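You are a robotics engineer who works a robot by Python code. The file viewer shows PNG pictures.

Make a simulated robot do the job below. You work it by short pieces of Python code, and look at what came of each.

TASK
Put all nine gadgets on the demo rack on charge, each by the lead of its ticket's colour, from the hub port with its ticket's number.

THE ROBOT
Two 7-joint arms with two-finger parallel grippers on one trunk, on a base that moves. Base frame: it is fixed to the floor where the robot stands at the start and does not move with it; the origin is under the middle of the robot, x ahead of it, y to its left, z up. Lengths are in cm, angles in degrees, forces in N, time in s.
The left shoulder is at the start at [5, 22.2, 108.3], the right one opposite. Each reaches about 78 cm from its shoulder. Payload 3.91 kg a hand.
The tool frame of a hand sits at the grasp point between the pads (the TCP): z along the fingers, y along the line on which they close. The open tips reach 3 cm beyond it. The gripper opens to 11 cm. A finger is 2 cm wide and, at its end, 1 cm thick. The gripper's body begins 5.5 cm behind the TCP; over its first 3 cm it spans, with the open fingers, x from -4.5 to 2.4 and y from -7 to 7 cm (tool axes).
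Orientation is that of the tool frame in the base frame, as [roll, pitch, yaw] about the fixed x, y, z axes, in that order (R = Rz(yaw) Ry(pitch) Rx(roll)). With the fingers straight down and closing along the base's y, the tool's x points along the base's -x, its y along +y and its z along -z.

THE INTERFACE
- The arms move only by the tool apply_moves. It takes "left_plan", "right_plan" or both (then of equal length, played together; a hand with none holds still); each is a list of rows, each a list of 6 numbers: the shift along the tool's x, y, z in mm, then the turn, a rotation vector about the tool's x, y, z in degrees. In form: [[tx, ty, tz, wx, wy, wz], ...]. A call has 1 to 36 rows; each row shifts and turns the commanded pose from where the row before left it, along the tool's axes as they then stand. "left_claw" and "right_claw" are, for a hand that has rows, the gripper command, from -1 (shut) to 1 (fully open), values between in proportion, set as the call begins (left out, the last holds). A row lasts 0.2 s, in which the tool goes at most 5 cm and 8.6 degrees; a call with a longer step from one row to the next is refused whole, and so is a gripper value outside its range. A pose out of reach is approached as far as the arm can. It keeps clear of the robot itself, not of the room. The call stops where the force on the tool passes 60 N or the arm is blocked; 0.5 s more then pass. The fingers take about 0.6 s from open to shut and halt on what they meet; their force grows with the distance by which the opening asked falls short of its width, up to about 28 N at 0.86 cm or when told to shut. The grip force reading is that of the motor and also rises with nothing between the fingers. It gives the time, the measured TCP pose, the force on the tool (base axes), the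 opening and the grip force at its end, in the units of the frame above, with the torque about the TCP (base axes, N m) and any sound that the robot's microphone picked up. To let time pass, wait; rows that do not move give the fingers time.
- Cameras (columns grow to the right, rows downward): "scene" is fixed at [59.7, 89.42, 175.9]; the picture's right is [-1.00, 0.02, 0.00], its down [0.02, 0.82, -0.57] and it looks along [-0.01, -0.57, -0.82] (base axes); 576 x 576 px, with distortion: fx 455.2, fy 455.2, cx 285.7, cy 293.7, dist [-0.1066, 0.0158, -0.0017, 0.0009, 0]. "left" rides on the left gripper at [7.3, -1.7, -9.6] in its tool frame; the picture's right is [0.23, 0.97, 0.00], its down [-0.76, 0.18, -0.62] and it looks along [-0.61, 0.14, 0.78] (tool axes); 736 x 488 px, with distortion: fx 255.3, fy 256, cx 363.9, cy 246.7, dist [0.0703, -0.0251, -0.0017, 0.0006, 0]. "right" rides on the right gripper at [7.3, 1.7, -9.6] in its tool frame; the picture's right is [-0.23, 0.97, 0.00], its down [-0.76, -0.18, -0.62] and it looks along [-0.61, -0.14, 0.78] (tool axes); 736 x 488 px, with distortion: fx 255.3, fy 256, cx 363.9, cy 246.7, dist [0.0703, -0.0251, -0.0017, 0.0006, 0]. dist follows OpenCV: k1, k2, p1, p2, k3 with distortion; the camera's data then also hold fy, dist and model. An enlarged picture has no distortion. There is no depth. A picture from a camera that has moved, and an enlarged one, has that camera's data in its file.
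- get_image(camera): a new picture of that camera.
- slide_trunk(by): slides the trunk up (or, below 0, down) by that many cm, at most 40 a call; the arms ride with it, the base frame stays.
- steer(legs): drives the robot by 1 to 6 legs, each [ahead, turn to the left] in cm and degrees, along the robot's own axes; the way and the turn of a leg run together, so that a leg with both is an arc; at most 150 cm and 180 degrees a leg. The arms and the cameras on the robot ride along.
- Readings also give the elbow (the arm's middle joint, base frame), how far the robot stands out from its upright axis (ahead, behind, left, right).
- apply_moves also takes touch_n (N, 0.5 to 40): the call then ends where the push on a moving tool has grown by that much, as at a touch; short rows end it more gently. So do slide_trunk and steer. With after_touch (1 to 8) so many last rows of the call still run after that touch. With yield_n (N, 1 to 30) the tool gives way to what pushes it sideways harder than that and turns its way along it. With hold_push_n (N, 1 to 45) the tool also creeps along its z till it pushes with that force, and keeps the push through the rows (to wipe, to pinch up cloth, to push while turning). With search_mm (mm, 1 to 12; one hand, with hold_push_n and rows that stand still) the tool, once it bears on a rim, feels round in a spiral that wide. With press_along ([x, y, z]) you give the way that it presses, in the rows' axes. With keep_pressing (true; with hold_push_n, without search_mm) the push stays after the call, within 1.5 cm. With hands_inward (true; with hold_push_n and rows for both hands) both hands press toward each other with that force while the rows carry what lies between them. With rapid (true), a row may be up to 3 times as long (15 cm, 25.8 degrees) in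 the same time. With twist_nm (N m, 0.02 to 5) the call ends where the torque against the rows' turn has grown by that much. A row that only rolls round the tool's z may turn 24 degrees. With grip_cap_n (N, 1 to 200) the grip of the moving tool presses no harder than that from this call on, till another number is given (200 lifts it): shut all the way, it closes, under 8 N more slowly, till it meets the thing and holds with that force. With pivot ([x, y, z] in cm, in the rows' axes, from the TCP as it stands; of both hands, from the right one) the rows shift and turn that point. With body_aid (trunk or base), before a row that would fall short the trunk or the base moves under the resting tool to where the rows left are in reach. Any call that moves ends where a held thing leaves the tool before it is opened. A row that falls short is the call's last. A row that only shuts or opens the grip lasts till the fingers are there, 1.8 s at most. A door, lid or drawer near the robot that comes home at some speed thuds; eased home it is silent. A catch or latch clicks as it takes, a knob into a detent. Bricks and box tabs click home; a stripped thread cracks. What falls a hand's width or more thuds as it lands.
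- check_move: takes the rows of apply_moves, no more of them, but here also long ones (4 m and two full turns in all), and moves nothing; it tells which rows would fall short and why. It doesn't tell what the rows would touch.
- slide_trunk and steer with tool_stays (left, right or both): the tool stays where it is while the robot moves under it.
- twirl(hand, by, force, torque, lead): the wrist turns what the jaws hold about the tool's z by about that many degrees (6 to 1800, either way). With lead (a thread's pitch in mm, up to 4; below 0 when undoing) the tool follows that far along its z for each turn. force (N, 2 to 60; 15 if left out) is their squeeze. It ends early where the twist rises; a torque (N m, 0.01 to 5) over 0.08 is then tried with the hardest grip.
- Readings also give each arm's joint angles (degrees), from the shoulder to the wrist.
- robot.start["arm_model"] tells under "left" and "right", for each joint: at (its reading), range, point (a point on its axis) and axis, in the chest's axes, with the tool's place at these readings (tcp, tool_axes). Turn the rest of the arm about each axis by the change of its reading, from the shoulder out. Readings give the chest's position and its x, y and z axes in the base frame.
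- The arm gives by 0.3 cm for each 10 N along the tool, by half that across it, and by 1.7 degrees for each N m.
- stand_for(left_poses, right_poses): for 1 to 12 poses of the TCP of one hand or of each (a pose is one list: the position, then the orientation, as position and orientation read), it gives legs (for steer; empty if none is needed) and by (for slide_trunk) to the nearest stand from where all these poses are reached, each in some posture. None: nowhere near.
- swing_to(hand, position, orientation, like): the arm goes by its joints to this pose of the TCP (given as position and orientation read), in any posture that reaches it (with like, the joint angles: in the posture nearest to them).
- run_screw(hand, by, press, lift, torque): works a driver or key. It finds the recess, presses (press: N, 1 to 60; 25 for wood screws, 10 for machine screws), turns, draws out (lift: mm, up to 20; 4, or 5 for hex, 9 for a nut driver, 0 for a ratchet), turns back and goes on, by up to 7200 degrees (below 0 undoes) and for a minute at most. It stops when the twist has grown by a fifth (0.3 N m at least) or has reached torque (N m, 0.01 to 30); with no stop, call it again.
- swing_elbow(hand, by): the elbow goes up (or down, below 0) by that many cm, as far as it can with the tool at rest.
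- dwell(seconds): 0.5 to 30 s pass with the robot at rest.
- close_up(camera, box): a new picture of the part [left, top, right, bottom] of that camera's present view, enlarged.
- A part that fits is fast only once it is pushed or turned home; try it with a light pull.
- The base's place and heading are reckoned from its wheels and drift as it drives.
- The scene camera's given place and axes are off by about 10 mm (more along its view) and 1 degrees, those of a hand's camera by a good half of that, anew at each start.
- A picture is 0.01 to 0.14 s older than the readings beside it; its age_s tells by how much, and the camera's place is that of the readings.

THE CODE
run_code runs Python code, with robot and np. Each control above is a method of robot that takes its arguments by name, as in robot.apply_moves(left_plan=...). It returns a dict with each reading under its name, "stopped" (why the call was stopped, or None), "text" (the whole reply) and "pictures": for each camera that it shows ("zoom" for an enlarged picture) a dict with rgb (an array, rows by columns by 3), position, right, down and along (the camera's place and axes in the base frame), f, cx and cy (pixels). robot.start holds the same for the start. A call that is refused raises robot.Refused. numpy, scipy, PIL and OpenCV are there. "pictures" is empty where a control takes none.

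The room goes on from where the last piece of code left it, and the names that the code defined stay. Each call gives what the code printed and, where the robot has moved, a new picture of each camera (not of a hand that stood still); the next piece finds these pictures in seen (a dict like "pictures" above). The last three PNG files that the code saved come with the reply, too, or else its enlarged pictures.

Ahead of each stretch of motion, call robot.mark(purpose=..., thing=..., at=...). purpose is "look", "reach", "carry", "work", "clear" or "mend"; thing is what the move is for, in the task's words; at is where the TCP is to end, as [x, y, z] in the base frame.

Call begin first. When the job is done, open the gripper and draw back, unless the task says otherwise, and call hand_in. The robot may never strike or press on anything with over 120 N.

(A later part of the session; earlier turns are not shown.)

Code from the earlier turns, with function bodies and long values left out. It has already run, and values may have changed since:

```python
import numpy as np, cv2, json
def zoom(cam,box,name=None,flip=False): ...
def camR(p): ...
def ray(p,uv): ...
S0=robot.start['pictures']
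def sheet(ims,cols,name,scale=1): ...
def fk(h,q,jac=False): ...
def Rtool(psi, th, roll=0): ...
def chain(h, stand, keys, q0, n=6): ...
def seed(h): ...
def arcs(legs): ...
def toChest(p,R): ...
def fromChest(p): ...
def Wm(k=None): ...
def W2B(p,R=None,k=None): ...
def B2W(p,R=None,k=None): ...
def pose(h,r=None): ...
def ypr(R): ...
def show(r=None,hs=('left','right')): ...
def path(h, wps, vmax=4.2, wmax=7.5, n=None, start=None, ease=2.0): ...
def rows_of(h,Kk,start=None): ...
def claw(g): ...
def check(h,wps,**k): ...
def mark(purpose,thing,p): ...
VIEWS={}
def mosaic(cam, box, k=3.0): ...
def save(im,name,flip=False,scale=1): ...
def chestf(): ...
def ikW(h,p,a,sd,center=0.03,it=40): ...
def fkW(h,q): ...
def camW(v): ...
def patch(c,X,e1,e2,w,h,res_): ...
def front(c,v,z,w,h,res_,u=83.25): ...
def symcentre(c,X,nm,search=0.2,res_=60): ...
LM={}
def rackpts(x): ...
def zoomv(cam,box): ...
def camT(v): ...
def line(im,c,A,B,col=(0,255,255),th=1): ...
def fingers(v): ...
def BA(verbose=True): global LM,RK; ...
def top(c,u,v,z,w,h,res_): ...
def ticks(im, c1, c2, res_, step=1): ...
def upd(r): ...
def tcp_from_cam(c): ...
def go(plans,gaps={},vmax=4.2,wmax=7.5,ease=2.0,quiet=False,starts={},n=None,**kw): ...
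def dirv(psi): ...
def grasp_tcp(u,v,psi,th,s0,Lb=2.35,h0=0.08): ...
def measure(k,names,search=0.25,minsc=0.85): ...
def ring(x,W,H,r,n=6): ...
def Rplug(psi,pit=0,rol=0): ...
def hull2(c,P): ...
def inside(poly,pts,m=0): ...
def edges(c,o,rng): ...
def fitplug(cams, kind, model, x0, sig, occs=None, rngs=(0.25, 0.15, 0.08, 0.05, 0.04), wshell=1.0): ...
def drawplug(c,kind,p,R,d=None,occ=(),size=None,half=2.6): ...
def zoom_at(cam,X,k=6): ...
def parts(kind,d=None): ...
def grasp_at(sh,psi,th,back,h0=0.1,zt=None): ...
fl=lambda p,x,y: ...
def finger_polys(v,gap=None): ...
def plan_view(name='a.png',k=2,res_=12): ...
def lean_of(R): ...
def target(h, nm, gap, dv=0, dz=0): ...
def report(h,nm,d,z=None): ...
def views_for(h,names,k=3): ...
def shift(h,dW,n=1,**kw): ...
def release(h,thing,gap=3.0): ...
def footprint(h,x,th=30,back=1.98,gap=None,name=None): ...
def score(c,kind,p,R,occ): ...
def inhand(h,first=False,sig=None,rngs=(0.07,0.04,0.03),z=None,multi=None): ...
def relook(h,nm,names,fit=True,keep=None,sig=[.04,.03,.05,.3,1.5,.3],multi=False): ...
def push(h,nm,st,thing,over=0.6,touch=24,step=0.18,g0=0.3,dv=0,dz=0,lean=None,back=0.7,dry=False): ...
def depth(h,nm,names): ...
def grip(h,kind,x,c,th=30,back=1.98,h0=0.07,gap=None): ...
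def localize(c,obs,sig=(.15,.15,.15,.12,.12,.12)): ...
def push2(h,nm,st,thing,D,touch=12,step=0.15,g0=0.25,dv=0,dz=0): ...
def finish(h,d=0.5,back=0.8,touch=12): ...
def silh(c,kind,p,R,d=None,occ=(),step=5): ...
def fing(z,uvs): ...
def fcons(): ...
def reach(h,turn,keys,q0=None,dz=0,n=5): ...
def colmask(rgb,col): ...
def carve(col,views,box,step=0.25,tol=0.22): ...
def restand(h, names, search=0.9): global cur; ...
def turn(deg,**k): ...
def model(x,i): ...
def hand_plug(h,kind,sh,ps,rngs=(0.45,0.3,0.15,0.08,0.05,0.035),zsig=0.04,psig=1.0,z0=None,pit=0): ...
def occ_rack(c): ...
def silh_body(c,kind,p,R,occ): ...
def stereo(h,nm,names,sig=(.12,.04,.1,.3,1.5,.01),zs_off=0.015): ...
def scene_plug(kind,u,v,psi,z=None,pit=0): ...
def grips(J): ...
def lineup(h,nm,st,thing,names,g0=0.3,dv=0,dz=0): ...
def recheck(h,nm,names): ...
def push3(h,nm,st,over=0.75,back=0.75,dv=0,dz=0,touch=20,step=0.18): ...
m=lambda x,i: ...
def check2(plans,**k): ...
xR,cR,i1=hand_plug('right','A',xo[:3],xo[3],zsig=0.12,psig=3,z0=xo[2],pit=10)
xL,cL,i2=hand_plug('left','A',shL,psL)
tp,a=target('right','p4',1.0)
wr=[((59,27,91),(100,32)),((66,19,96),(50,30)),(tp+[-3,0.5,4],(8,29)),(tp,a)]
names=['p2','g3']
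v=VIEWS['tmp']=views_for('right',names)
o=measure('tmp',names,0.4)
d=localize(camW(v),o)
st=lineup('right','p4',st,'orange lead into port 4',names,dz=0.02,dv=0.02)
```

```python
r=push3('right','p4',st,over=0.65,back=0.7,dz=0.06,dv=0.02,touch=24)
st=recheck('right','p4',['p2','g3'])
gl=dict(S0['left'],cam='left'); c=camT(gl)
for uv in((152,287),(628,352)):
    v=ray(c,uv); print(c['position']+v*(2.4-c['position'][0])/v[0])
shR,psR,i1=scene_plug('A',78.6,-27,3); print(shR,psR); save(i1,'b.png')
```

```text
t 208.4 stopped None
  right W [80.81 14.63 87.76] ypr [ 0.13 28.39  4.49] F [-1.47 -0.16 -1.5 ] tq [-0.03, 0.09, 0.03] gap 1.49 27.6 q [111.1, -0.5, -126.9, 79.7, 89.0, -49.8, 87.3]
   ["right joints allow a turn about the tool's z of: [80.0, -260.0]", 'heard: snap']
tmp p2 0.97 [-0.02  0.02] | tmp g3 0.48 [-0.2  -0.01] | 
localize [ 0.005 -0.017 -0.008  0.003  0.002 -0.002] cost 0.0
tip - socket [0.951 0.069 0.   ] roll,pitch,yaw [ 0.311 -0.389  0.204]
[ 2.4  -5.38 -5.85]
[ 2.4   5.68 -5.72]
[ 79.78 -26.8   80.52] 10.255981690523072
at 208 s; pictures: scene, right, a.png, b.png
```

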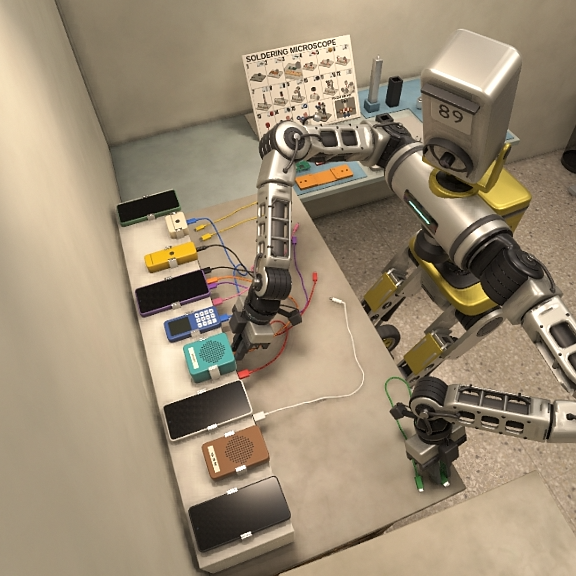

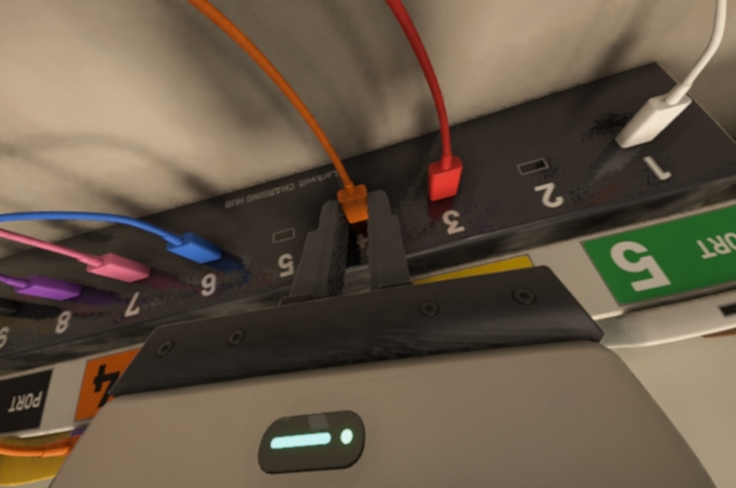

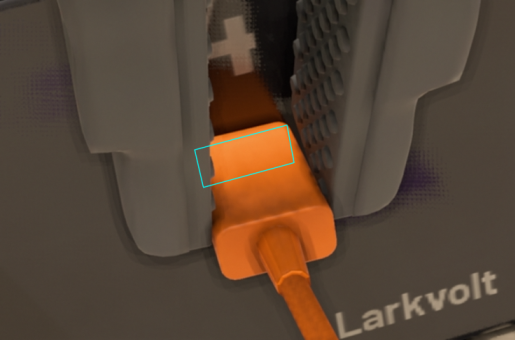

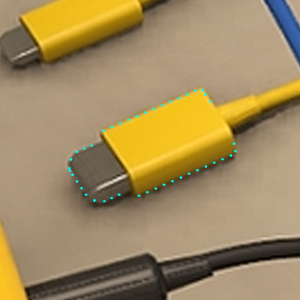

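```python
import inspect
names=['mark','pose','show','go','check','check2','reach','plan_view','zoom','zoomv','zoom_at','save','sheet','scene_plug','grasp_at','hand_plug','footprint','grips','grip','target','relook','stereo','push','lineup','push3','recheck','depth','finish','shift','release']
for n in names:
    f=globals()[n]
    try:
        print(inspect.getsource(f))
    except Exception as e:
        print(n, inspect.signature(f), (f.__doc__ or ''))
show()
plan_view('plan.png')
```

```text
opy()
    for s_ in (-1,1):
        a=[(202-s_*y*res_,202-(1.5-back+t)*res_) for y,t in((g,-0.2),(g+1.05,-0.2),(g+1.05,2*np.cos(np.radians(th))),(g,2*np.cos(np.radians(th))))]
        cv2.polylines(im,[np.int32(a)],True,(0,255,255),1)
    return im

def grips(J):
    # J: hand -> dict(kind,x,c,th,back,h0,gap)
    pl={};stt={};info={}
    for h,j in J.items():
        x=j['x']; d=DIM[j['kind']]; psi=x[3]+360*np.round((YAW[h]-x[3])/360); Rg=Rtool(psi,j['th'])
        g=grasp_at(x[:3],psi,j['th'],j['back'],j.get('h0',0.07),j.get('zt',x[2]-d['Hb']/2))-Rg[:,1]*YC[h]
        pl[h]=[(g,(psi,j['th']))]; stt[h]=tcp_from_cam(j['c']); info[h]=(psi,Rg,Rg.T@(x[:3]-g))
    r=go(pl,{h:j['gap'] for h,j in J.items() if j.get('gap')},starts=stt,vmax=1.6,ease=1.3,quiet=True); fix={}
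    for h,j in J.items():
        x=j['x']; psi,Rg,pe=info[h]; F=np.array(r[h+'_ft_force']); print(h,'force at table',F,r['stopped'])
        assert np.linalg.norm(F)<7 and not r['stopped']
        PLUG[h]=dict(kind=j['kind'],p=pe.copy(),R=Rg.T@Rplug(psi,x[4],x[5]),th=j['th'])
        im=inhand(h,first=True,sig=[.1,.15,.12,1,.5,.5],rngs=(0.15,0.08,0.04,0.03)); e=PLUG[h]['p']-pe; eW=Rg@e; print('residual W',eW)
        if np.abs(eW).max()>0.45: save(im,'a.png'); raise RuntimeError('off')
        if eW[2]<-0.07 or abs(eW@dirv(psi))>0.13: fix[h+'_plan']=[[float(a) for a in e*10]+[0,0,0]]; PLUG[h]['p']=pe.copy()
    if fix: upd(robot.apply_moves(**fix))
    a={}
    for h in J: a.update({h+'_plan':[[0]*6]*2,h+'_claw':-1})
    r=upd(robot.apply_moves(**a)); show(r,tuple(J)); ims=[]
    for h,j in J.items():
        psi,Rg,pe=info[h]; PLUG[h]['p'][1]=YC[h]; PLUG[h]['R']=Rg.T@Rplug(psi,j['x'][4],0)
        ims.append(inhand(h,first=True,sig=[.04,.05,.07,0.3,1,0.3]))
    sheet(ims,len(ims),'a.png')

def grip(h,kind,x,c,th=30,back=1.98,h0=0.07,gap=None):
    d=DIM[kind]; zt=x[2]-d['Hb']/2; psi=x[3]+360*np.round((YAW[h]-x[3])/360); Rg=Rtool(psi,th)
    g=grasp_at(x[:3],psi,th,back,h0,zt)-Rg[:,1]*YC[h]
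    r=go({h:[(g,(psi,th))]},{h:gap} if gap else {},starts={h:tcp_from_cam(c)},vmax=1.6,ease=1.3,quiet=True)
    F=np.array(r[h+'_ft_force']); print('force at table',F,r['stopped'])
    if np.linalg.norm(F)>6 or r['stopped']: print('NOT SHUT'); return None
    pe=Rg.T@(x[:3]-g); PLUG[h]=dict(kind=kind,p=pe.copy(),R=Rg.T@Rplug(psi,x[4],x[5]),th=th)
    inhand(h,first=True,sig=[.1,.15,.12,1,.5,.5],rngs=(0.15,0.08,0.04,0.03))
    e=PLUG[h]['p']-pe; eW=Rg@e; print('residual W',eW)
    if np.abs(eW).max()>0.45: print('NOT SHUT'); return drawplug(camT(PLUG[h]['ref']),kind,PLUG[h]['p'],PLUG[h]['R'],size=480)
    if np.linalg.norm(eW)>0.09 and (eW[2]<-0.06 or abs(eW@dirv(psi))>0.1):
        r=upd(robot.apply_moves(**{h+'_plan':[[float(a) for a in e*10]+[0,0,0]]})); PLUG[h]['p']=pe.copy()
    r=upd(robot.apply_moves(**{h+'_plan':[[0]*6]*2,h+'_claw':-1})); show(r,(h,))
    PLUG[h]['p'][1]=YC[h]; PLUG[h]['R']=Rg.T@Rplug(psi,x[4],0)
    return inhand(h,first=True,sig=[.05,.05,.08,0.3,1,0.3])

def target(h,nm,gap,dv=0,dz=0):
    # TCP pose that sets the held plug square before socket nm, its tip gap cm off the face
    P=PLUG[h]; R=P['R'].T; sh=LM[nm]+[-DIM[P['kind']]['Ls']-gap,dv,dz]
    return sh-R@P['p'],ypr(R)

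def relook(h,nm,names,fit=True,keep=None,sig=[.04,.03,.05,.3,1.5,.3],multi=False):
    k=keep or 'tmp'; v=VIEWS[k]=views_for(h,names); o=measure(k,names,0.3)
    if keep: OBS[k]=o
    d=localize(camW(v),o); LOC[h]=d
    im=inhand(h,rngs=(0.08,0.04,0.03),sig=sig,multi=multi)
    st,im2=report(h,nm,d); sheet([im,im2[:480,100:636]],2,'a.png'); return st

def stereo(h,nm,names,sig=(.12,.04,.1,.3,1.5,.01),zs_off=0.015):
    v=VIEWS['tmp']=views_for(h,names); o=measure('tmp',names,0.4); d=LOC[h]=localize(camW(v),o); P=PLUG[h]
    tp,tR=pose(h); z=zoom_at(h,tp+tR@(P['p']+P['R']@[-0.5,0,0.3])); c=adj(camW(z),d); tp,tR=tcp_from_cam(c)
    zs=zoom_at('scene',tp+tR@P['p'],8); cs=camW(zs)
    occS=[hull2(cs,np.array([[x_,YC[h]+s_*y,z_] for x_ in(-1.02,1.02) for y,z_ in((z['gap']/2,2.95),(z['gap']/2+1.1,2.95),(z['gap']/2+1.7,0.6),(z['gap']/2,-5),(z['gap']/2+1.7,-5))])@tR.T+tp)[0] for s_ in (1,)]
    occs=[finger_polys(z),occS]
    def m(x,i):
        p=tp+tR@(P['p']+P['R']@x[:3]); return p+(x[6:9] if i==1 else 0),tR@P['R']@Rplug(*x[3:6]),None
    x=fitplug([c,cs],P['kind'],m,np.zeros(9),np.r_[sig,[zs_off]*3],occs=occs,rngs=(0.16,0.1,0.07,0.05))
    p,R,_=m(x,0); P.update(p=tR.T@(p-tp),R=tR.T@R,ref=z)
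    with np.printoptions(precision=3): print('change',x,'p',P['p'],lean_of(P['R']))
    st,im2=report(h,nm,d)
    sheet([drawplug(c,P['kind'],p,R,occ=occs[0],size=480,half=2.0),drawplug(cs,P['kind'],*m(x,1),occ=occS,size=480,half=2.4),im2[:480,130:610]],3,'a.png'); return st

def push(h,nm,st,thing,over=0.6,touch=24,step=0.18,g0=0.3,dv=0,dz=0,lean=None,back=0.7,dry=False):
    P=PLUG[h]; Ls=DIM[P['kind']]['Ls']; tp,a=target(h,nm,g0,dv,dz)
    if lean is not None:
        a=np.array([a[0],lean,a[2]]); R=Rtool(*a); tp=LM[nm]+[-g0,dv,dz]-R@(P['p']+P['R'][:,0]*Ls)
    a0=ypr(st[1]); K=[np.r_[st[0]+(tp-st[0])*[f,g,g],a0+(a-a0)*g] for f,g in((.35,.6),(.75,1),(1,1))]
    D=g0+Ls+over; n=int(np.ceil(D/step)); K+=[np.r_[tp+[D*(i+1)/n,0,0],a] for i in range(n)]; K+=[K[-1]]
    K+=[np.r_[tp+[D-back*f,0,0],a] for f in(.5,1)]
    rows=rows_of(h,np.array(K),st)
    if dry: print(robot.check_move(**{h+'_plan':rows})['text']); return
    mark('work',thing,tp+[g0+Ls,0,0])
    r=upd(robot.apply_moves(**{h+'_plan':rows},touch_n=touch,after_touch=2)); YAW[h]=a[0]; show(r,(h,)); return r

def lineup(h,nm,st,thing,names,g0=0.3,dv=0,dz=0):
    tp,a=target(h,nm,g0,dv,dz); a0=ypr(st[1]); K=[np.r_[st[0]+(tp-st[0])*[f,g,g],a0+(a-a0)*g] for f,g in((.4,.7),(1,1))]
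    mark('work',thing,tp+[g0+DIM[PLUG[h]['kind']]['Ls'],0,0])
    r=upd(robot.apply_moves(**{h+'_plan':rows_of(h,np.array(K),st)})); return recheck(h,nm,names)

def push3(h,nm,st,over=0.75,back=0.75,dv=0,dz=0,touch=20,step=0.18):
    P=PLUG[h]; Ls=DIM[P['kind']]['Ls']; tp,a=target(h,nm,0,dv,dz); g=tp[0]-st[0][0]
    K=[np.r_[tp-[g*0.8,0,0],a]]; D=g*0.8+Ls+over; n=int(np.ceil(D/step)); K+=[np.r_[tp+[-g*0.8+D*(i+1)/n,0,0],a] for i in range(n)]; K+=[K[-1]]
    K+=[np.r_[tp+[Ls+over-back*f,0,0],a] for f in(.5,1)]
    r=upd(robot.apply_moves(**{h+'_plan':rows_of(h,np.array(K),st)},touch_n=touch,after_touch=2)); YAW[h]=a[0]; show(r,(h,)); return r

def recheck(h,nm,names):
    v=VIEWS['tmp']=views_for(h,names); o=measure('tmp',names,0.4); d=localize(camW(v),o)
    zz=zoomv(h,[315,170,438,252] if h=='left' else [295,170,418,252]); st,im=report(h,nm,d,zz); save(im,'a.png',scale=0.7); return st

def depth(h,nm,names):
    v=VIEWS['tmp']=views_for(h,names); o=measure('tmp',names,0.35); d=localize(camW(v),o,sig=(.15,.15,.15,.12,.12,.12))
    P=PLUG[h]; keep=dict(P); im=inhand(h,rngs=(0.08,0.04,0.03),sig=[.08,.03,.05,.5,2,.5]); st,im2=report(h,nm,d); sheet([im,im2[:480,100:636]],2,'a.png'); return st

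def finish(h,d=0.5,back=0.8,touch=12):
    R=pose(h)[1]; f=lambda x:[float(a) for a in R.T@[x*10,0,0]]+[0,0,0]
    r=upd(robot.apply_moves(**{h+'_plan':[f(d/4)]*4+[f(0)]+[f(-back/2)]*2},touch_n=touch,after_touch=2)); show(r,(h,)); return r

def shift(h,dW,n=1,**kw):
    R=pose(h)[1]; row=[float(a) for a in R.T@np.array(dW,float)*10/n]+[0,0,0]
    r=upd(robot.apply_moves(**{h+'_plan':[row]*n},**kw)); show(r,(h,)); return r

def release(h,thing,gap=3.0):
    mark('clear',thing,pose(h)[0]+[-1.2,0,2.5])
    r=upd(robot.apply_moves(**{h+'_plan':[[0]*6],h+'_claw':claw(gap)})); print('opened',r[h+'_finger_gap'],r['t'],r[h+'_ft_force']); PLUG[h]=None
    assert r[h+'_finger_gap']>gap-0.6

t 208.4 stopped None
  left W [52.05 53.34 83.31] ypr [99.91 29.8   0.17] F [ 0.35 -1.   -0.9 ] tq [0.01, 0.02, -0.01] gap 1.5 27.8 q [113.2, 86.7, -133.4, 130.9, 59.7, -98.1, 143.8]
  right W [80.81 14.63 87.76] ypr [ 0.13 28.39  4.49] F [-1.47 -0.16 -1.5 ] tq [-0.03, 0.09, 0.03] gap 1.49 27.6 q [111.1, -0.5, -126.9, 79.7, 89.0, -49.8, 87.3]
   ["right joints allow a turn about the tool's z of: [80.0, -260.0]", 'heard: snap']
at 208 s; pictures: plan.png
```

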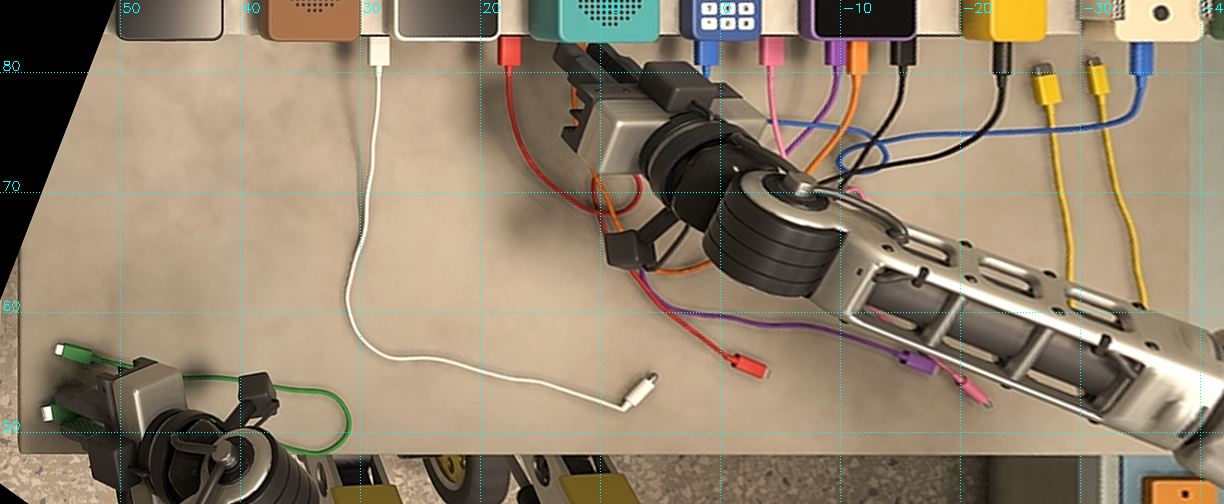

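```python
names=['mark','pose','show','go','rows_of','check','check2','plan_view','zoom','zoomv','zoom_at','save','sheet','scene_plug','grasp_at','hand_plug']
save(robot.get_image(camera='scene')['pictures']['scene']['rgb'],'b.png')
```

```text
at 208 s; pictures: b.png
```

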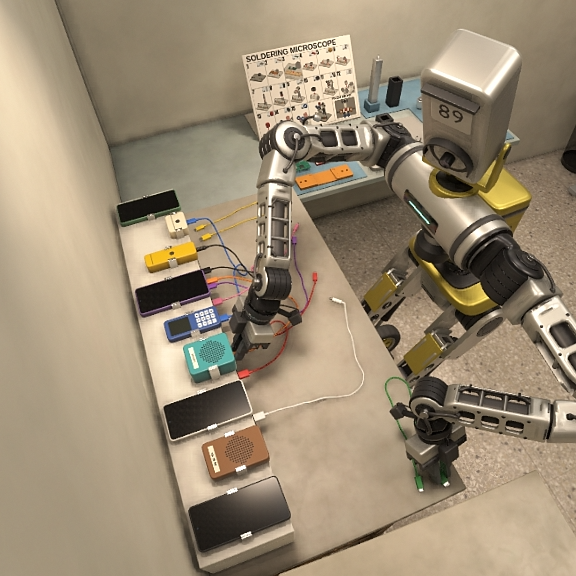

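```python
names=['views_for','measure','localize','report','inhand','tcp_from_cam','adj','camW','footprint','Rtool','Rplug','ypr','claw','upd']
sh,ps,im=scene_plug('A',78.6,-27.0,10); print(sh,ps)
shC,psC,imC=scene_plug('C',78.9,-31.2,12); print(shC,psC); sheet([im,imC],2,'a.png')
p0=pose('right')[0]
for th in (30,33,35):
    hov=grasp_at(sh,ps,th,1.98)+[0,0,3.5]
    p2=grasp_at(LM['p2']+[0.6,0,0],0,th,1.98,0.07,LM['p2'][2]-0.4)
    print(th,hov,p2)
    check('right',[(p0+[-1.2,0,3],(0,28.4,3)),([72,9,99],(0,30)),([70,-8,101],(4,th)),([71.5,-25,96],(9,th)),(hov,(ps,th))])
    check('right',[(p0+[-3,0,4],(0,th,0)),(p2+[-4,0,3],(0,th)),(p2,(0,th))])
```

```text
[ 79.78 -26.8   80.52] 10.345968012282519
[ 80.54 -31.13  80.46] 10.382389546521349
30 [ 77.23 -27.26  86.78] [81.26 25.1  87.77]
right 17 rows: every row is in reach
right 7 rows: every row is in reach
33 [ 77.08 -27.29  86.74] [81.1  25.1  87.73]
right 17 rows: every row is in reach
right 7 rows: every row is in reach
35 [ 76.97 -27.31  86.71] [81.  25.1 87.7]
right 17 rows: every row is in reach
right 7 rows: every row is in reach
at 208 s; pictures: scene, a.png
```

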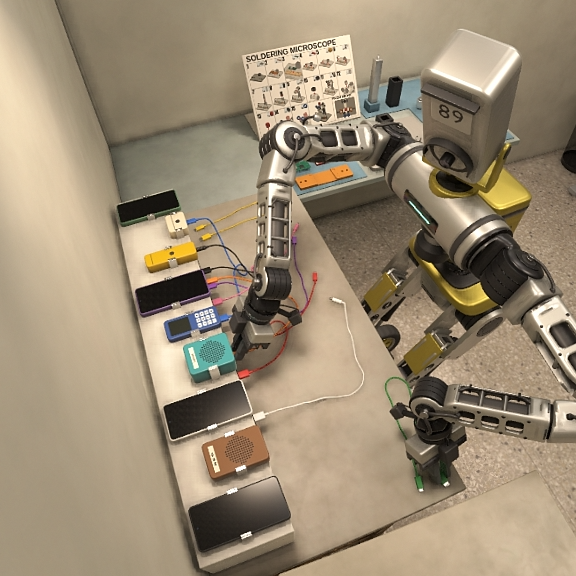

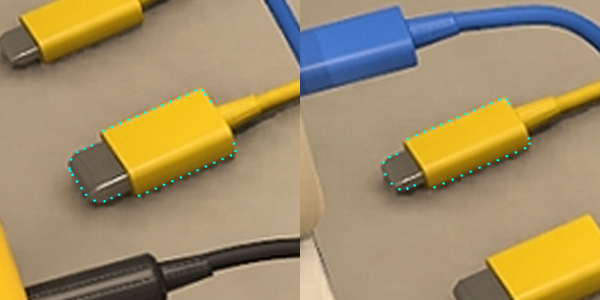

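```python
shR,psR=sh,ps; thY=33
release('right','orange lead',3.0)
hov=grasp_at(shR,psR,thY,1.98)+[0,0,3.5]
mark('reach','yellow lead',hov-[0,0,3.5])
r=go({'right':[(p0+[-1.2,0,3],(0,28.4,3)),([72,9,99],(0,30)),([70,-8,101],(4,thY)),([71.5,-25,96],(9,thY)),(hov,(psR,thY))]})
xR,cR,im=hand_plug('right','A',shR,psR)
sheet([im,footprint('right',xR,thY,1.98)],2,'a.png')
```

```text
opened 3.02 209.0 [-0.2, 0.5, -1.0]
t 213.0 stopped None
  right W [ 76.85 -27.22  86.83] ypr [ 9.92 32.6   0.17] F [ 0.54 -0.    0.2 ] tq [0.0, 0.02, -0.02] gap 3.02 0.0 q [111.5, 77.5, -124.3, 106.4, 75.7, -46.0, 27.8]
   ["right joints allow a turn about the tool's z of: [140.0, -200.0]"]
plug [ 79.761 -26.756  80.481  10.242   0.427  -0.204] score [31, 31, 31, 31, 31]
at 213 s; pictures: scene, right, a.png
```

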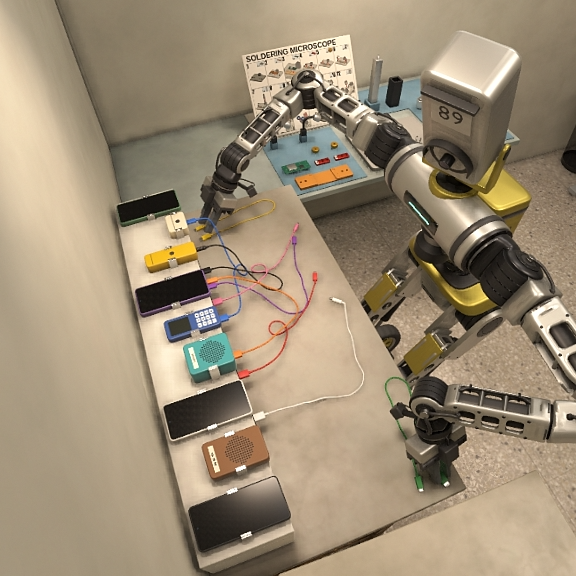

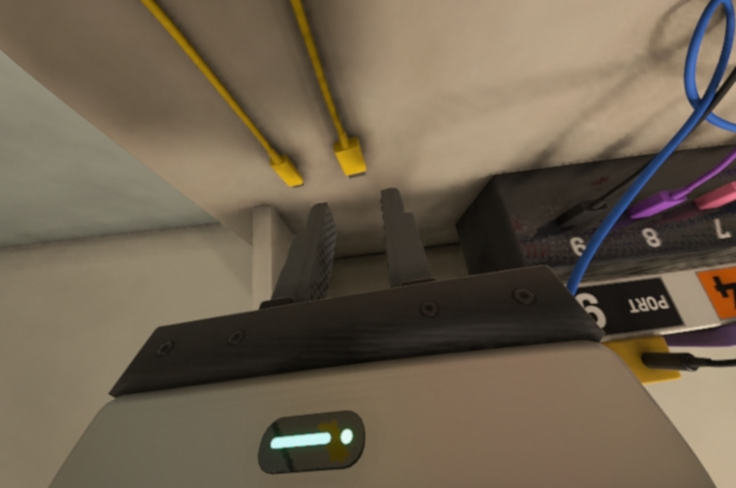

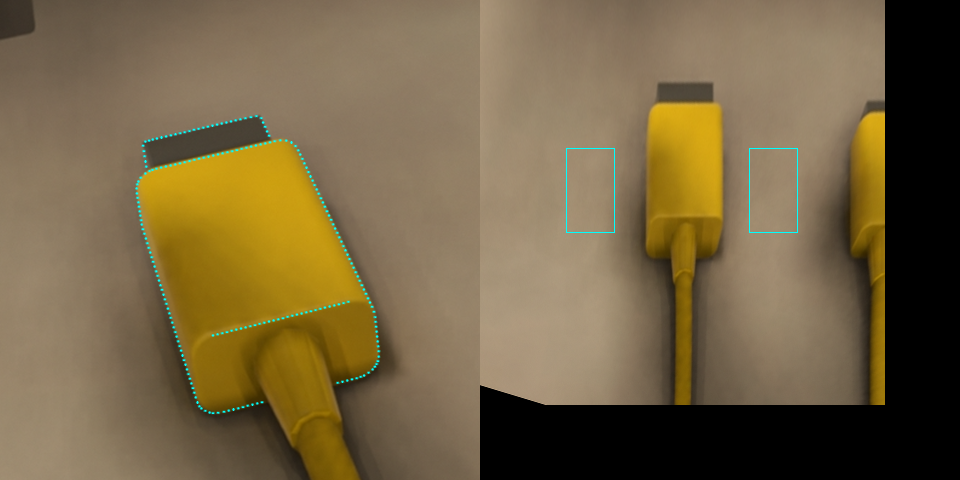

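```python
grips({'right':dict(kind='A',x=xR,c=cR,th=thY,back=1.98,h0=0.08)})
plan_view('b.png');
```

```text
right force at table [ 0.2  0.3 -0.6] None
in hand: score 31.5 change [-0.005  0.012  0.026 -0.012 -0.147  0.183] p [-0.845  0.012  3.736] level lean [ 0.013 32.72   0.021]
residual W [-0.01  0.01  0.03]
t 215.0 stopped None
  right W [ 77.   -27.12  83.25] ypr [10.3  32.9  -0.17] F [-0.46 -0.35  0.  ] tq [-0.01, -0.01, 0.01] gap 1.49 28.2 q [105.9, 75.6, -125.6, 104.4, 71.4, -39.5, 30.7]
   ["right joints allow a turn about the tool's z of: [140.0, -200.0]"]
in hand: score 23.4 change [-0.009  0.014  0.015  0.348 -0.129  0.05 ] p [-0.845  0.014  3.718] level lean [-0.348 32.702 -0.049]
at 215 s; pictures: scene, right, a.png, b.png
```

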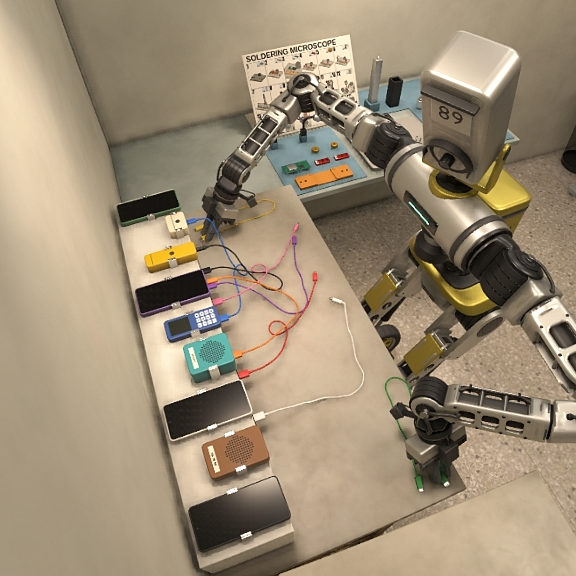

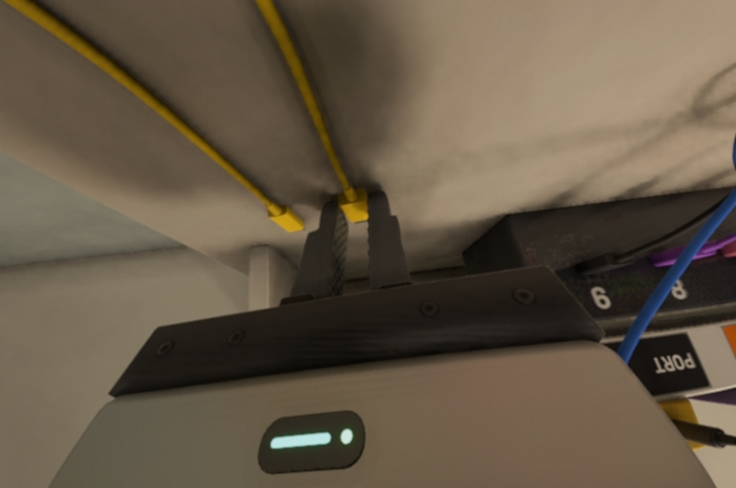

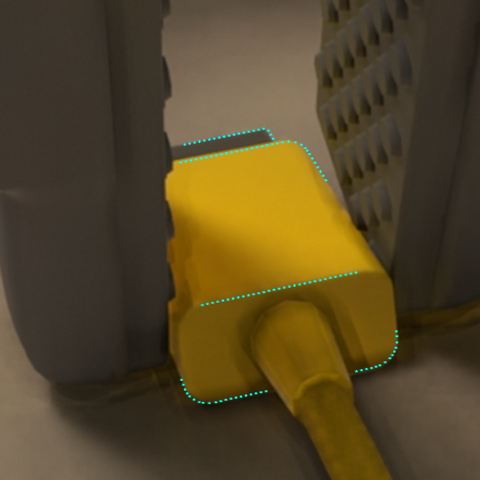

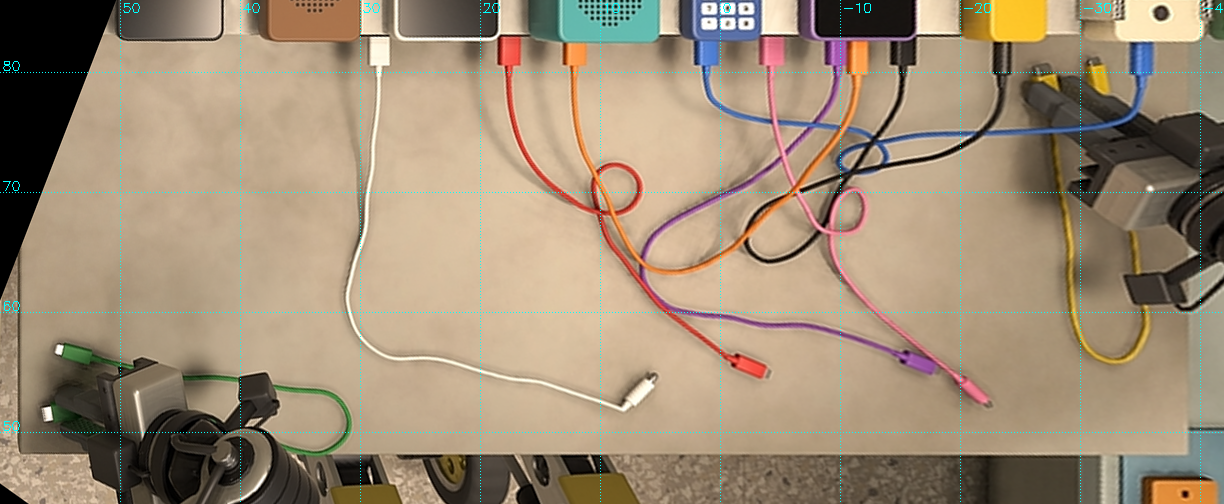

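```python
tp,a=target('right','p2',1.0); print(tp,a)
W1=[([74.5,-28,88],(10,33)),([66,-29,108],(18,38)),([62,-26,137],(35,45))]
W2=[([60.5,18,137],(78,45))]
W3=[([60.8,23,129],(75,43)),([63,29,118],(52,40)),([67.5,30,106],(24,36)),([73,27.5,95],(6,33)),(tp,a)]
check('right',W1); check('right',W1+W2); check('right',W1+W2+W3)
```

```text
[78.64 25.11 87.71] [-0.35 32.7  -0.05]
right 16 rows: every row is in reach
right 27 rows: every row is in reach
right 42 rows: every row is in reach
at 215 s; pictures: scene
```

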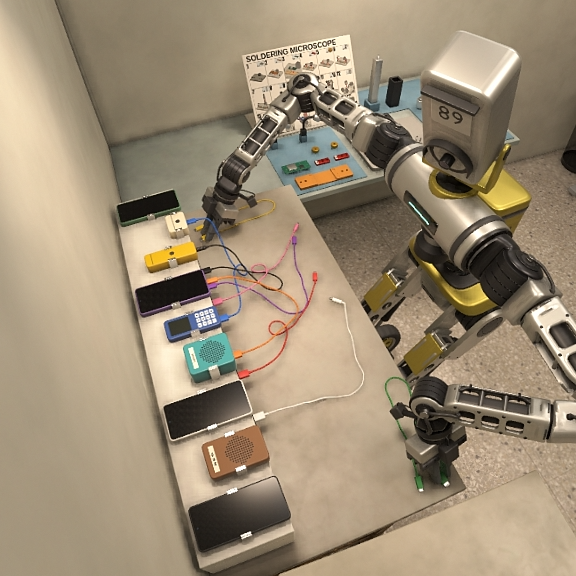

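```python
mark('carry','yellow lead',tp)
r=go({'right':W1},n=22,ease=6.2)
zoom('scene',[170,120,400,350],'a.png');
```

```text
t 219.7 stopped None
  right W [ 61.97 -26.32 136.9 ] ypr [35.15 45.    0.14] F [-0.19  0.07  0.9 ] tq [0.0, 0.0, 0.02] gap 1.49 27.8 q [151.5, 58.9, -80.9, 68.2, 114.4, -113.5, -2.9]
   ["right joints allow a turn about the tool's z of: [180.0, -170.0]"]
at 220 s; pictures: scene, right, a.png
```

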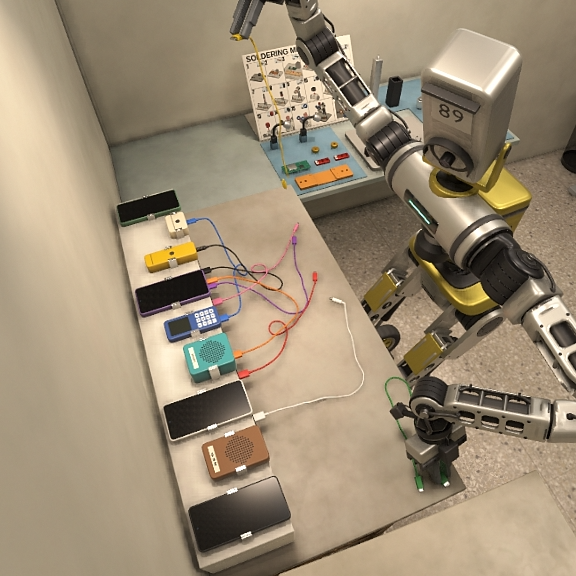

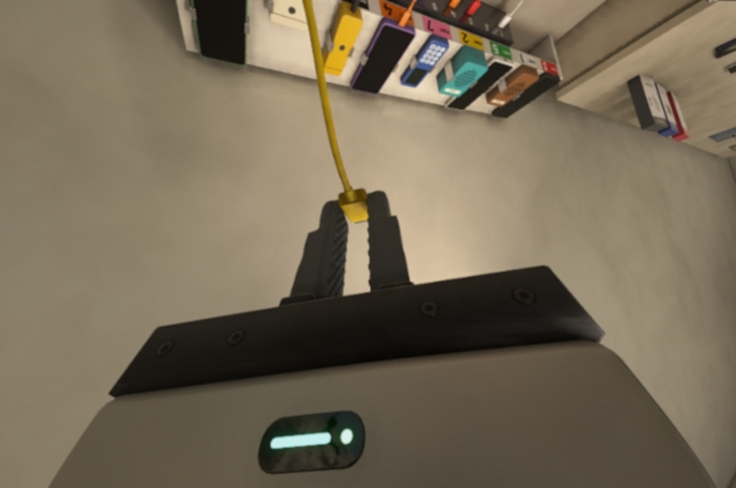

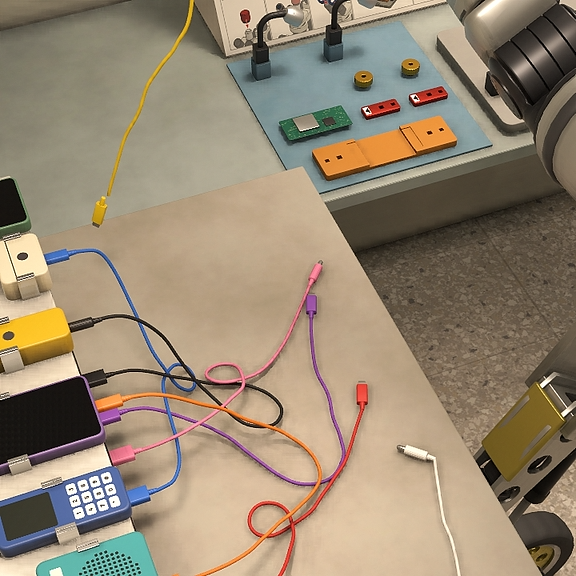

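```python
ims=[]
for i in range(6):
    r=robot.get_image(camera='scene'); g=r['pictures']['scene']['rgb']; ims.append(cv2.resize(g[10:260,170:370],None,fx=1.5,fy=1.5,interpolation=cv2.INTER_CUBIC)); print(r.get('t'),end=' ')
sheet(ims,3,'a.png')
```

```text
None None None None None None
at 228 s; pictures: a.png
```

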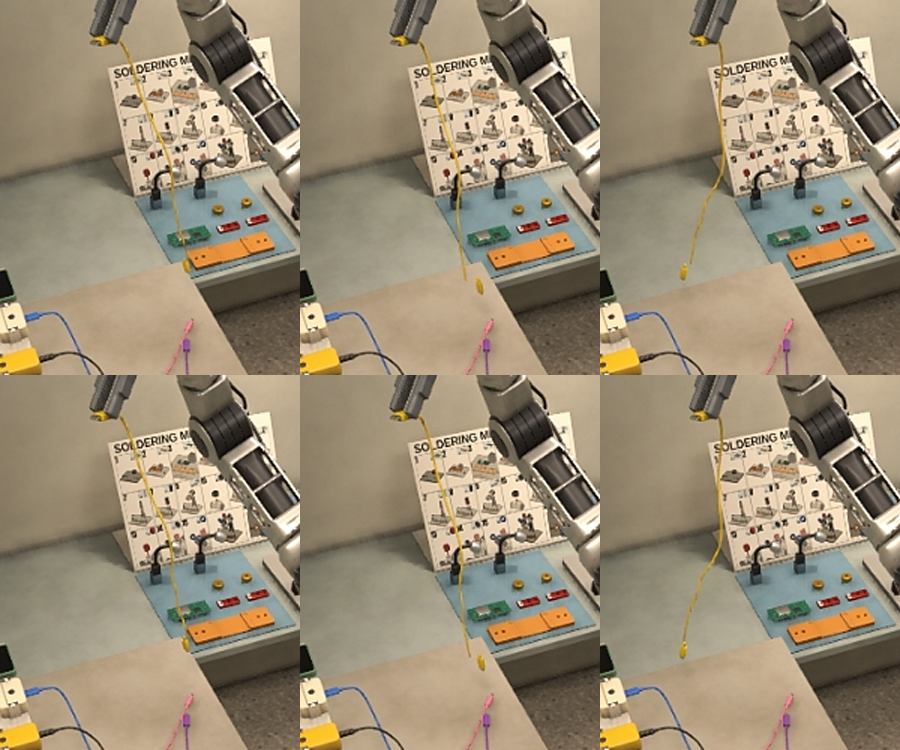

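```python
import time
def tail():
    g=robot.get_image(camera='scene')['pictures']['scene']['rgb']; s=g[150:225,195:300].astype(int)
    m=((s[...,0]-s[...,2]>95)&(s[...,1]-s[...,2]>70)&(s[...,0]-s[...,1]<55)).astype(np.uint8)
    m=cv2.erode(m,np.ones((3,3),np.uint8)); ys,xs=np.nonzero(m)
    return (round(xs.mean()+195),round(ys.mean()+150)) if len(xs) else None, g
out=[]
for i in range(30):
    t_,g=tail(); out.append(t_); time.sleep(0.25*(i%2))
print(out); save(g,'a.png')
```

```text
[(245, 197), (257, 188), (279, 206), (238, 188), (288, 200), (264, 203), (262, 189), (287, 206), (244, 184), (276, 196), (258, 198), (248, 184), (251, 187), (253, 188), (255, 190), (256, 191), (258, 192), (258, 192), (260, 193), (260, 194), (261, 194), (261, 194), (261, 194), (261, 194), (261, 194), (261, 194), (261, 194), (261, 194), (261, 194), (261, 194)]
at 244 s; pictures: a.png
```

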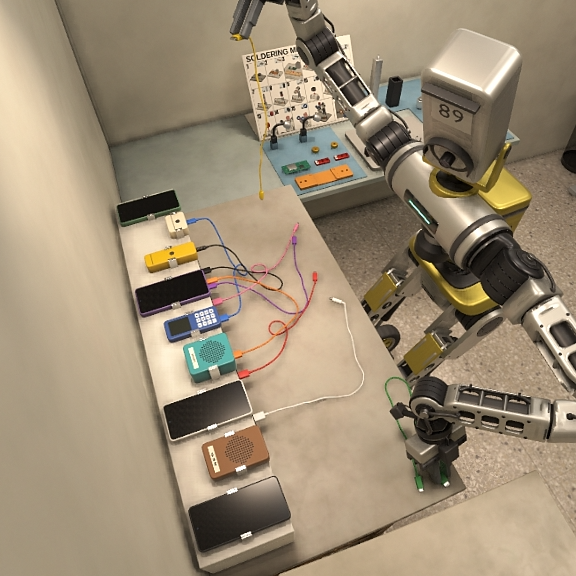

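```python
z=zoomv('scene',[230,150,295,215]); c=camW(z); s=z['rgb'].astype(int)
m=((s[...,0]-s[...,2]>95)&(s[...,1]-s[...,2]>70)&(s[...,0]-s[...,1]<55)); ys,xs=np.nonzero(m[:,230:330]); yb=ys.max(); xb=xs[ys>yb-8].mean()+230
print(xb,yb)
ray=camR(c)@np.array([(xb-c['cx'])/c['f'],(yb-c['cy'])/c['f'],1])
for v_ in(-26,-27.5,-29): t_=(v_-c['position'][1])/ray[1]; print(c['position']+t_*ray)
save(z['rgb'],'a.png')
```

```text
283.8176100628931 436
[ 61.48 -26.    89.82]
[ 61.06 -27.5   88.4 ]
[ 60.63 -29.    86.99]
at 244 s; pictures: a.png
```

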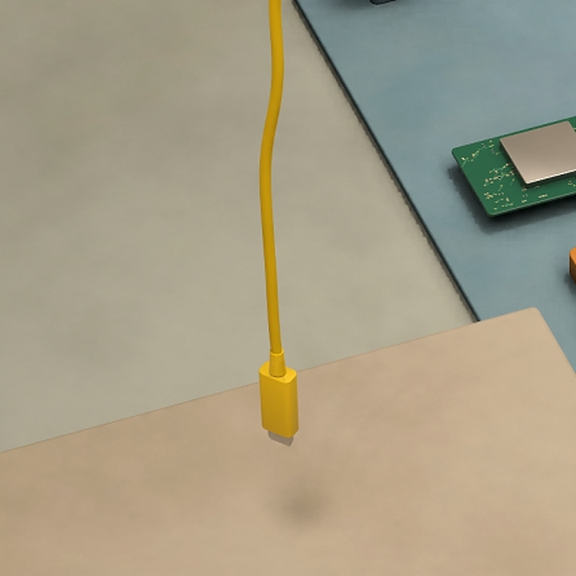

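```python
W2=[([60.3,-4,136],(53,45)),([59.8,14,132.5],(70,45))]
W3=[([60.2,21,124.5],(70,43)),([63,28,114],(48,40)),([67.5,29.5,104],(22,36)),([73,27,94.5],(6,33)),(tp,a)]
check('right',W2+W3)
r=go({'right':W2},n=17,ease=6.3,quiet=True)
r=go({'right':W3},vmax=3.2,ease=2.5)
st=relook('right','p2',['p2','p5'])
plan_view('b.png');
```

```text
right 27 rows: every row is in reach
t 252.5 stopped None
  right W [78.78 24.91 87.64] ypr [-0.21 32.8  -0.34] F [-0.11 -0.82 -0.4 ] tq [0.0, 0.0, 0.03] gap 1.49 28.4 q [100.5, -17.6, -116.0, 60.1, 79.5, -65.7, 87.5]
   ["right joints allow a turn about the tool's z of: [90.0, -260.0]"]
tmp p2 0.17 [-0.11 -0.27] | tmp p5 0.98 [0.06 0.03] | 
localize [-0.03  -0.019 -0.021  0.004 -0.01   0.004] cost 0.0
in hand: score 30.1 change [-0.032  0.005  0.026  0.043  0.141  0.066] p [-0.832  0.018  3.68 ] level lean [-0.39  32.562 -0.116]
tip - socket [-0.79  -0.313  0.035] roll,pitch,yaw [-0.103  0.342  0.079]
at 253 s; pictures: scene, right, a.png, b.png
```

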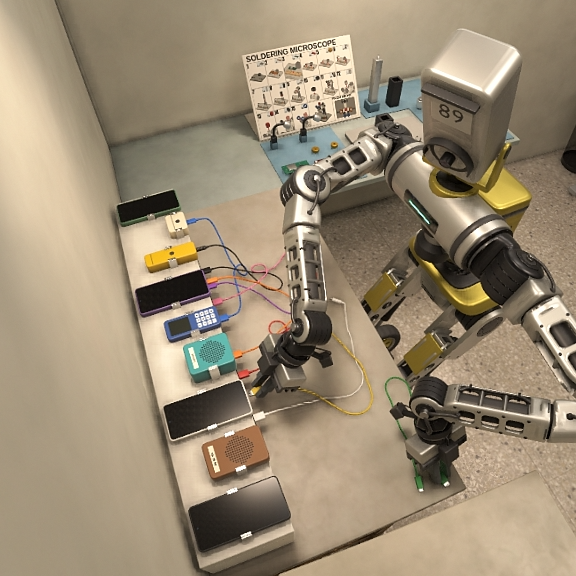

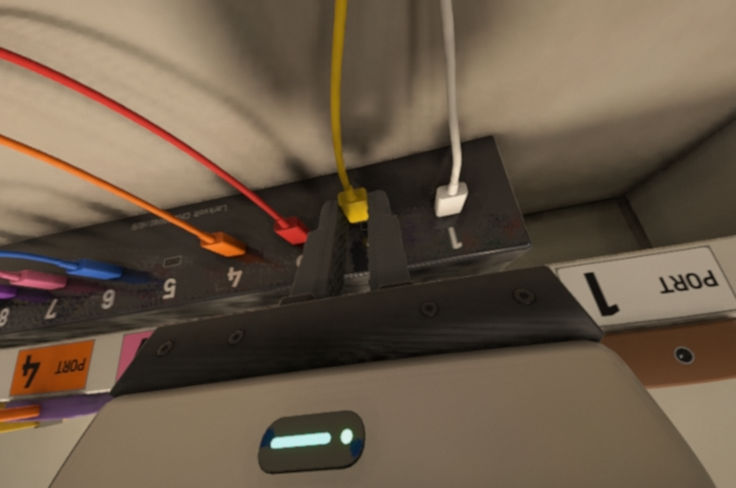

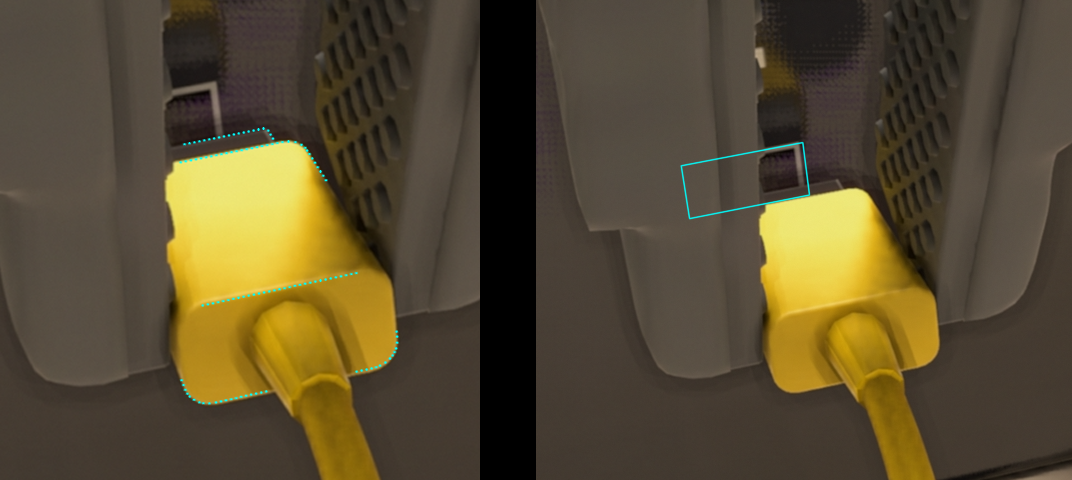

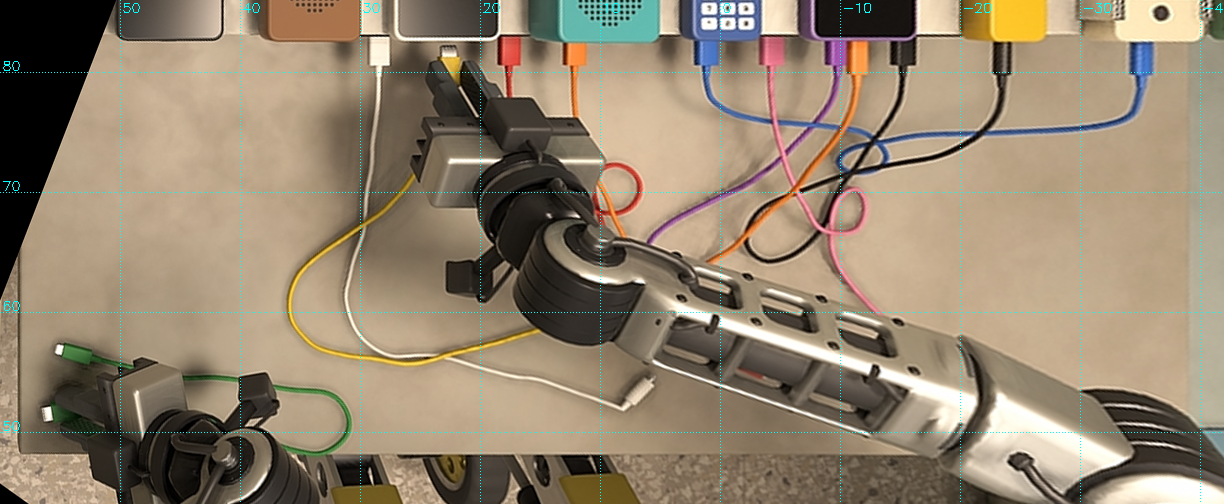

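```python
print([ (j['range']) for j in robot.start['arm_model']['right']['joints']] if 'joints' in robot.start['arm_model']['right'] else robot.start['arm_model']['right'].keys())
push('right','p2',st,'yellow lead',dry=True)
st=lineup('right','p2',st,'yellow lead',['p5'],dv=0.03,dz=0.04); show(hs=('right',))
```

```text
dict_keys(['at', 'range', 'point', 'axis', 'slides', 'tcp', 'tool_axes'])
every row is in reach
tmp p5 0.98 [-0.07  0.06] | 
localize [ 0.038 -0.064  0.033  0.014  0.014  0.01 ] cost 0.2
tip - socket [-0.402  0.112  0.034] roll,pitch,yaw [ 0.129 -0.319  0.045]
t 253.2 stopped None
  right W [79.26 25.25 87.61] ypr [-0.19 32.1  -0.  ] F [-0.13 -0.06 -1.2 ] tq [0.0, -0.01, 0.01] gap 1.49 28.1 q [99.7, -18.5, -115.5, 57.2, 80.2, -65.7, 85.4]
   ["right joints allow a turn about the tool's z of: [90.0, -250.0]"]
at 253 s; pictures: scene, right, a.png
```

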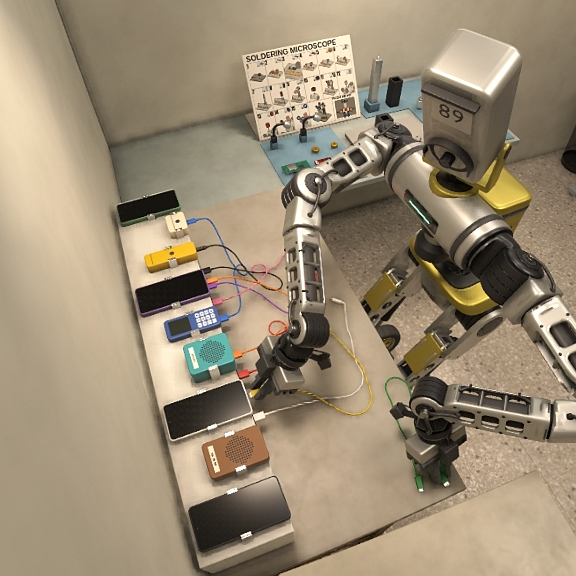

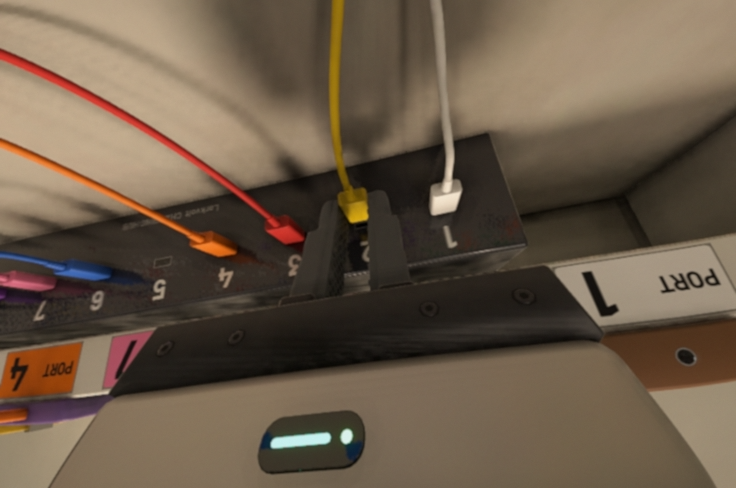

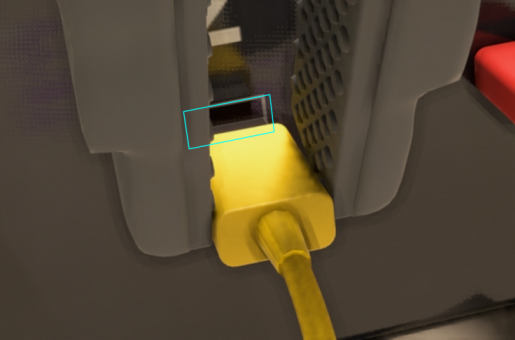

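```python
print(robot.start['arm_model']['right']['range'])
r=push3('right','p2',st,over=0.7,back=0.73,dv=0.05,dz=0.03,touch=24)
st=recheck('right','p2',['p5'])
```

```text
[[-66.0, 170.0], [-23.0, 147.0], [-147.0, 147.0], [2.0, 144.0], [-164.0, 164.0], [-115.0, 115.0], [-172.0, 172.0]]
t 256.6 stopped None
  right W [80.51 25.28 87.75] ypr [-0.81 32.6  -0.34] F [ 1.54 -0.19 -2.2 ] tq [-0.04, -0.01, 0.05] gap 1.49 27.5 q [98.2, -19.5, -115.1, 52.7, 79.9, -65.7, 82.6]
   ["right joints allow a turn about the tool's z of: [90.0, -250.0]", 'heard: snap']
tmp p5 0.98 [0.03 0.04] | 
localize [-0.011 -0.026 -0.008  0.005 -0.004  0.005] cost 0.0
tip - socket [0.902 0.129 0.021] roll,pitch,yaw [-0.149  0.049 -0.37 ]
at 257 s; pictures: scene, right, a.png
```

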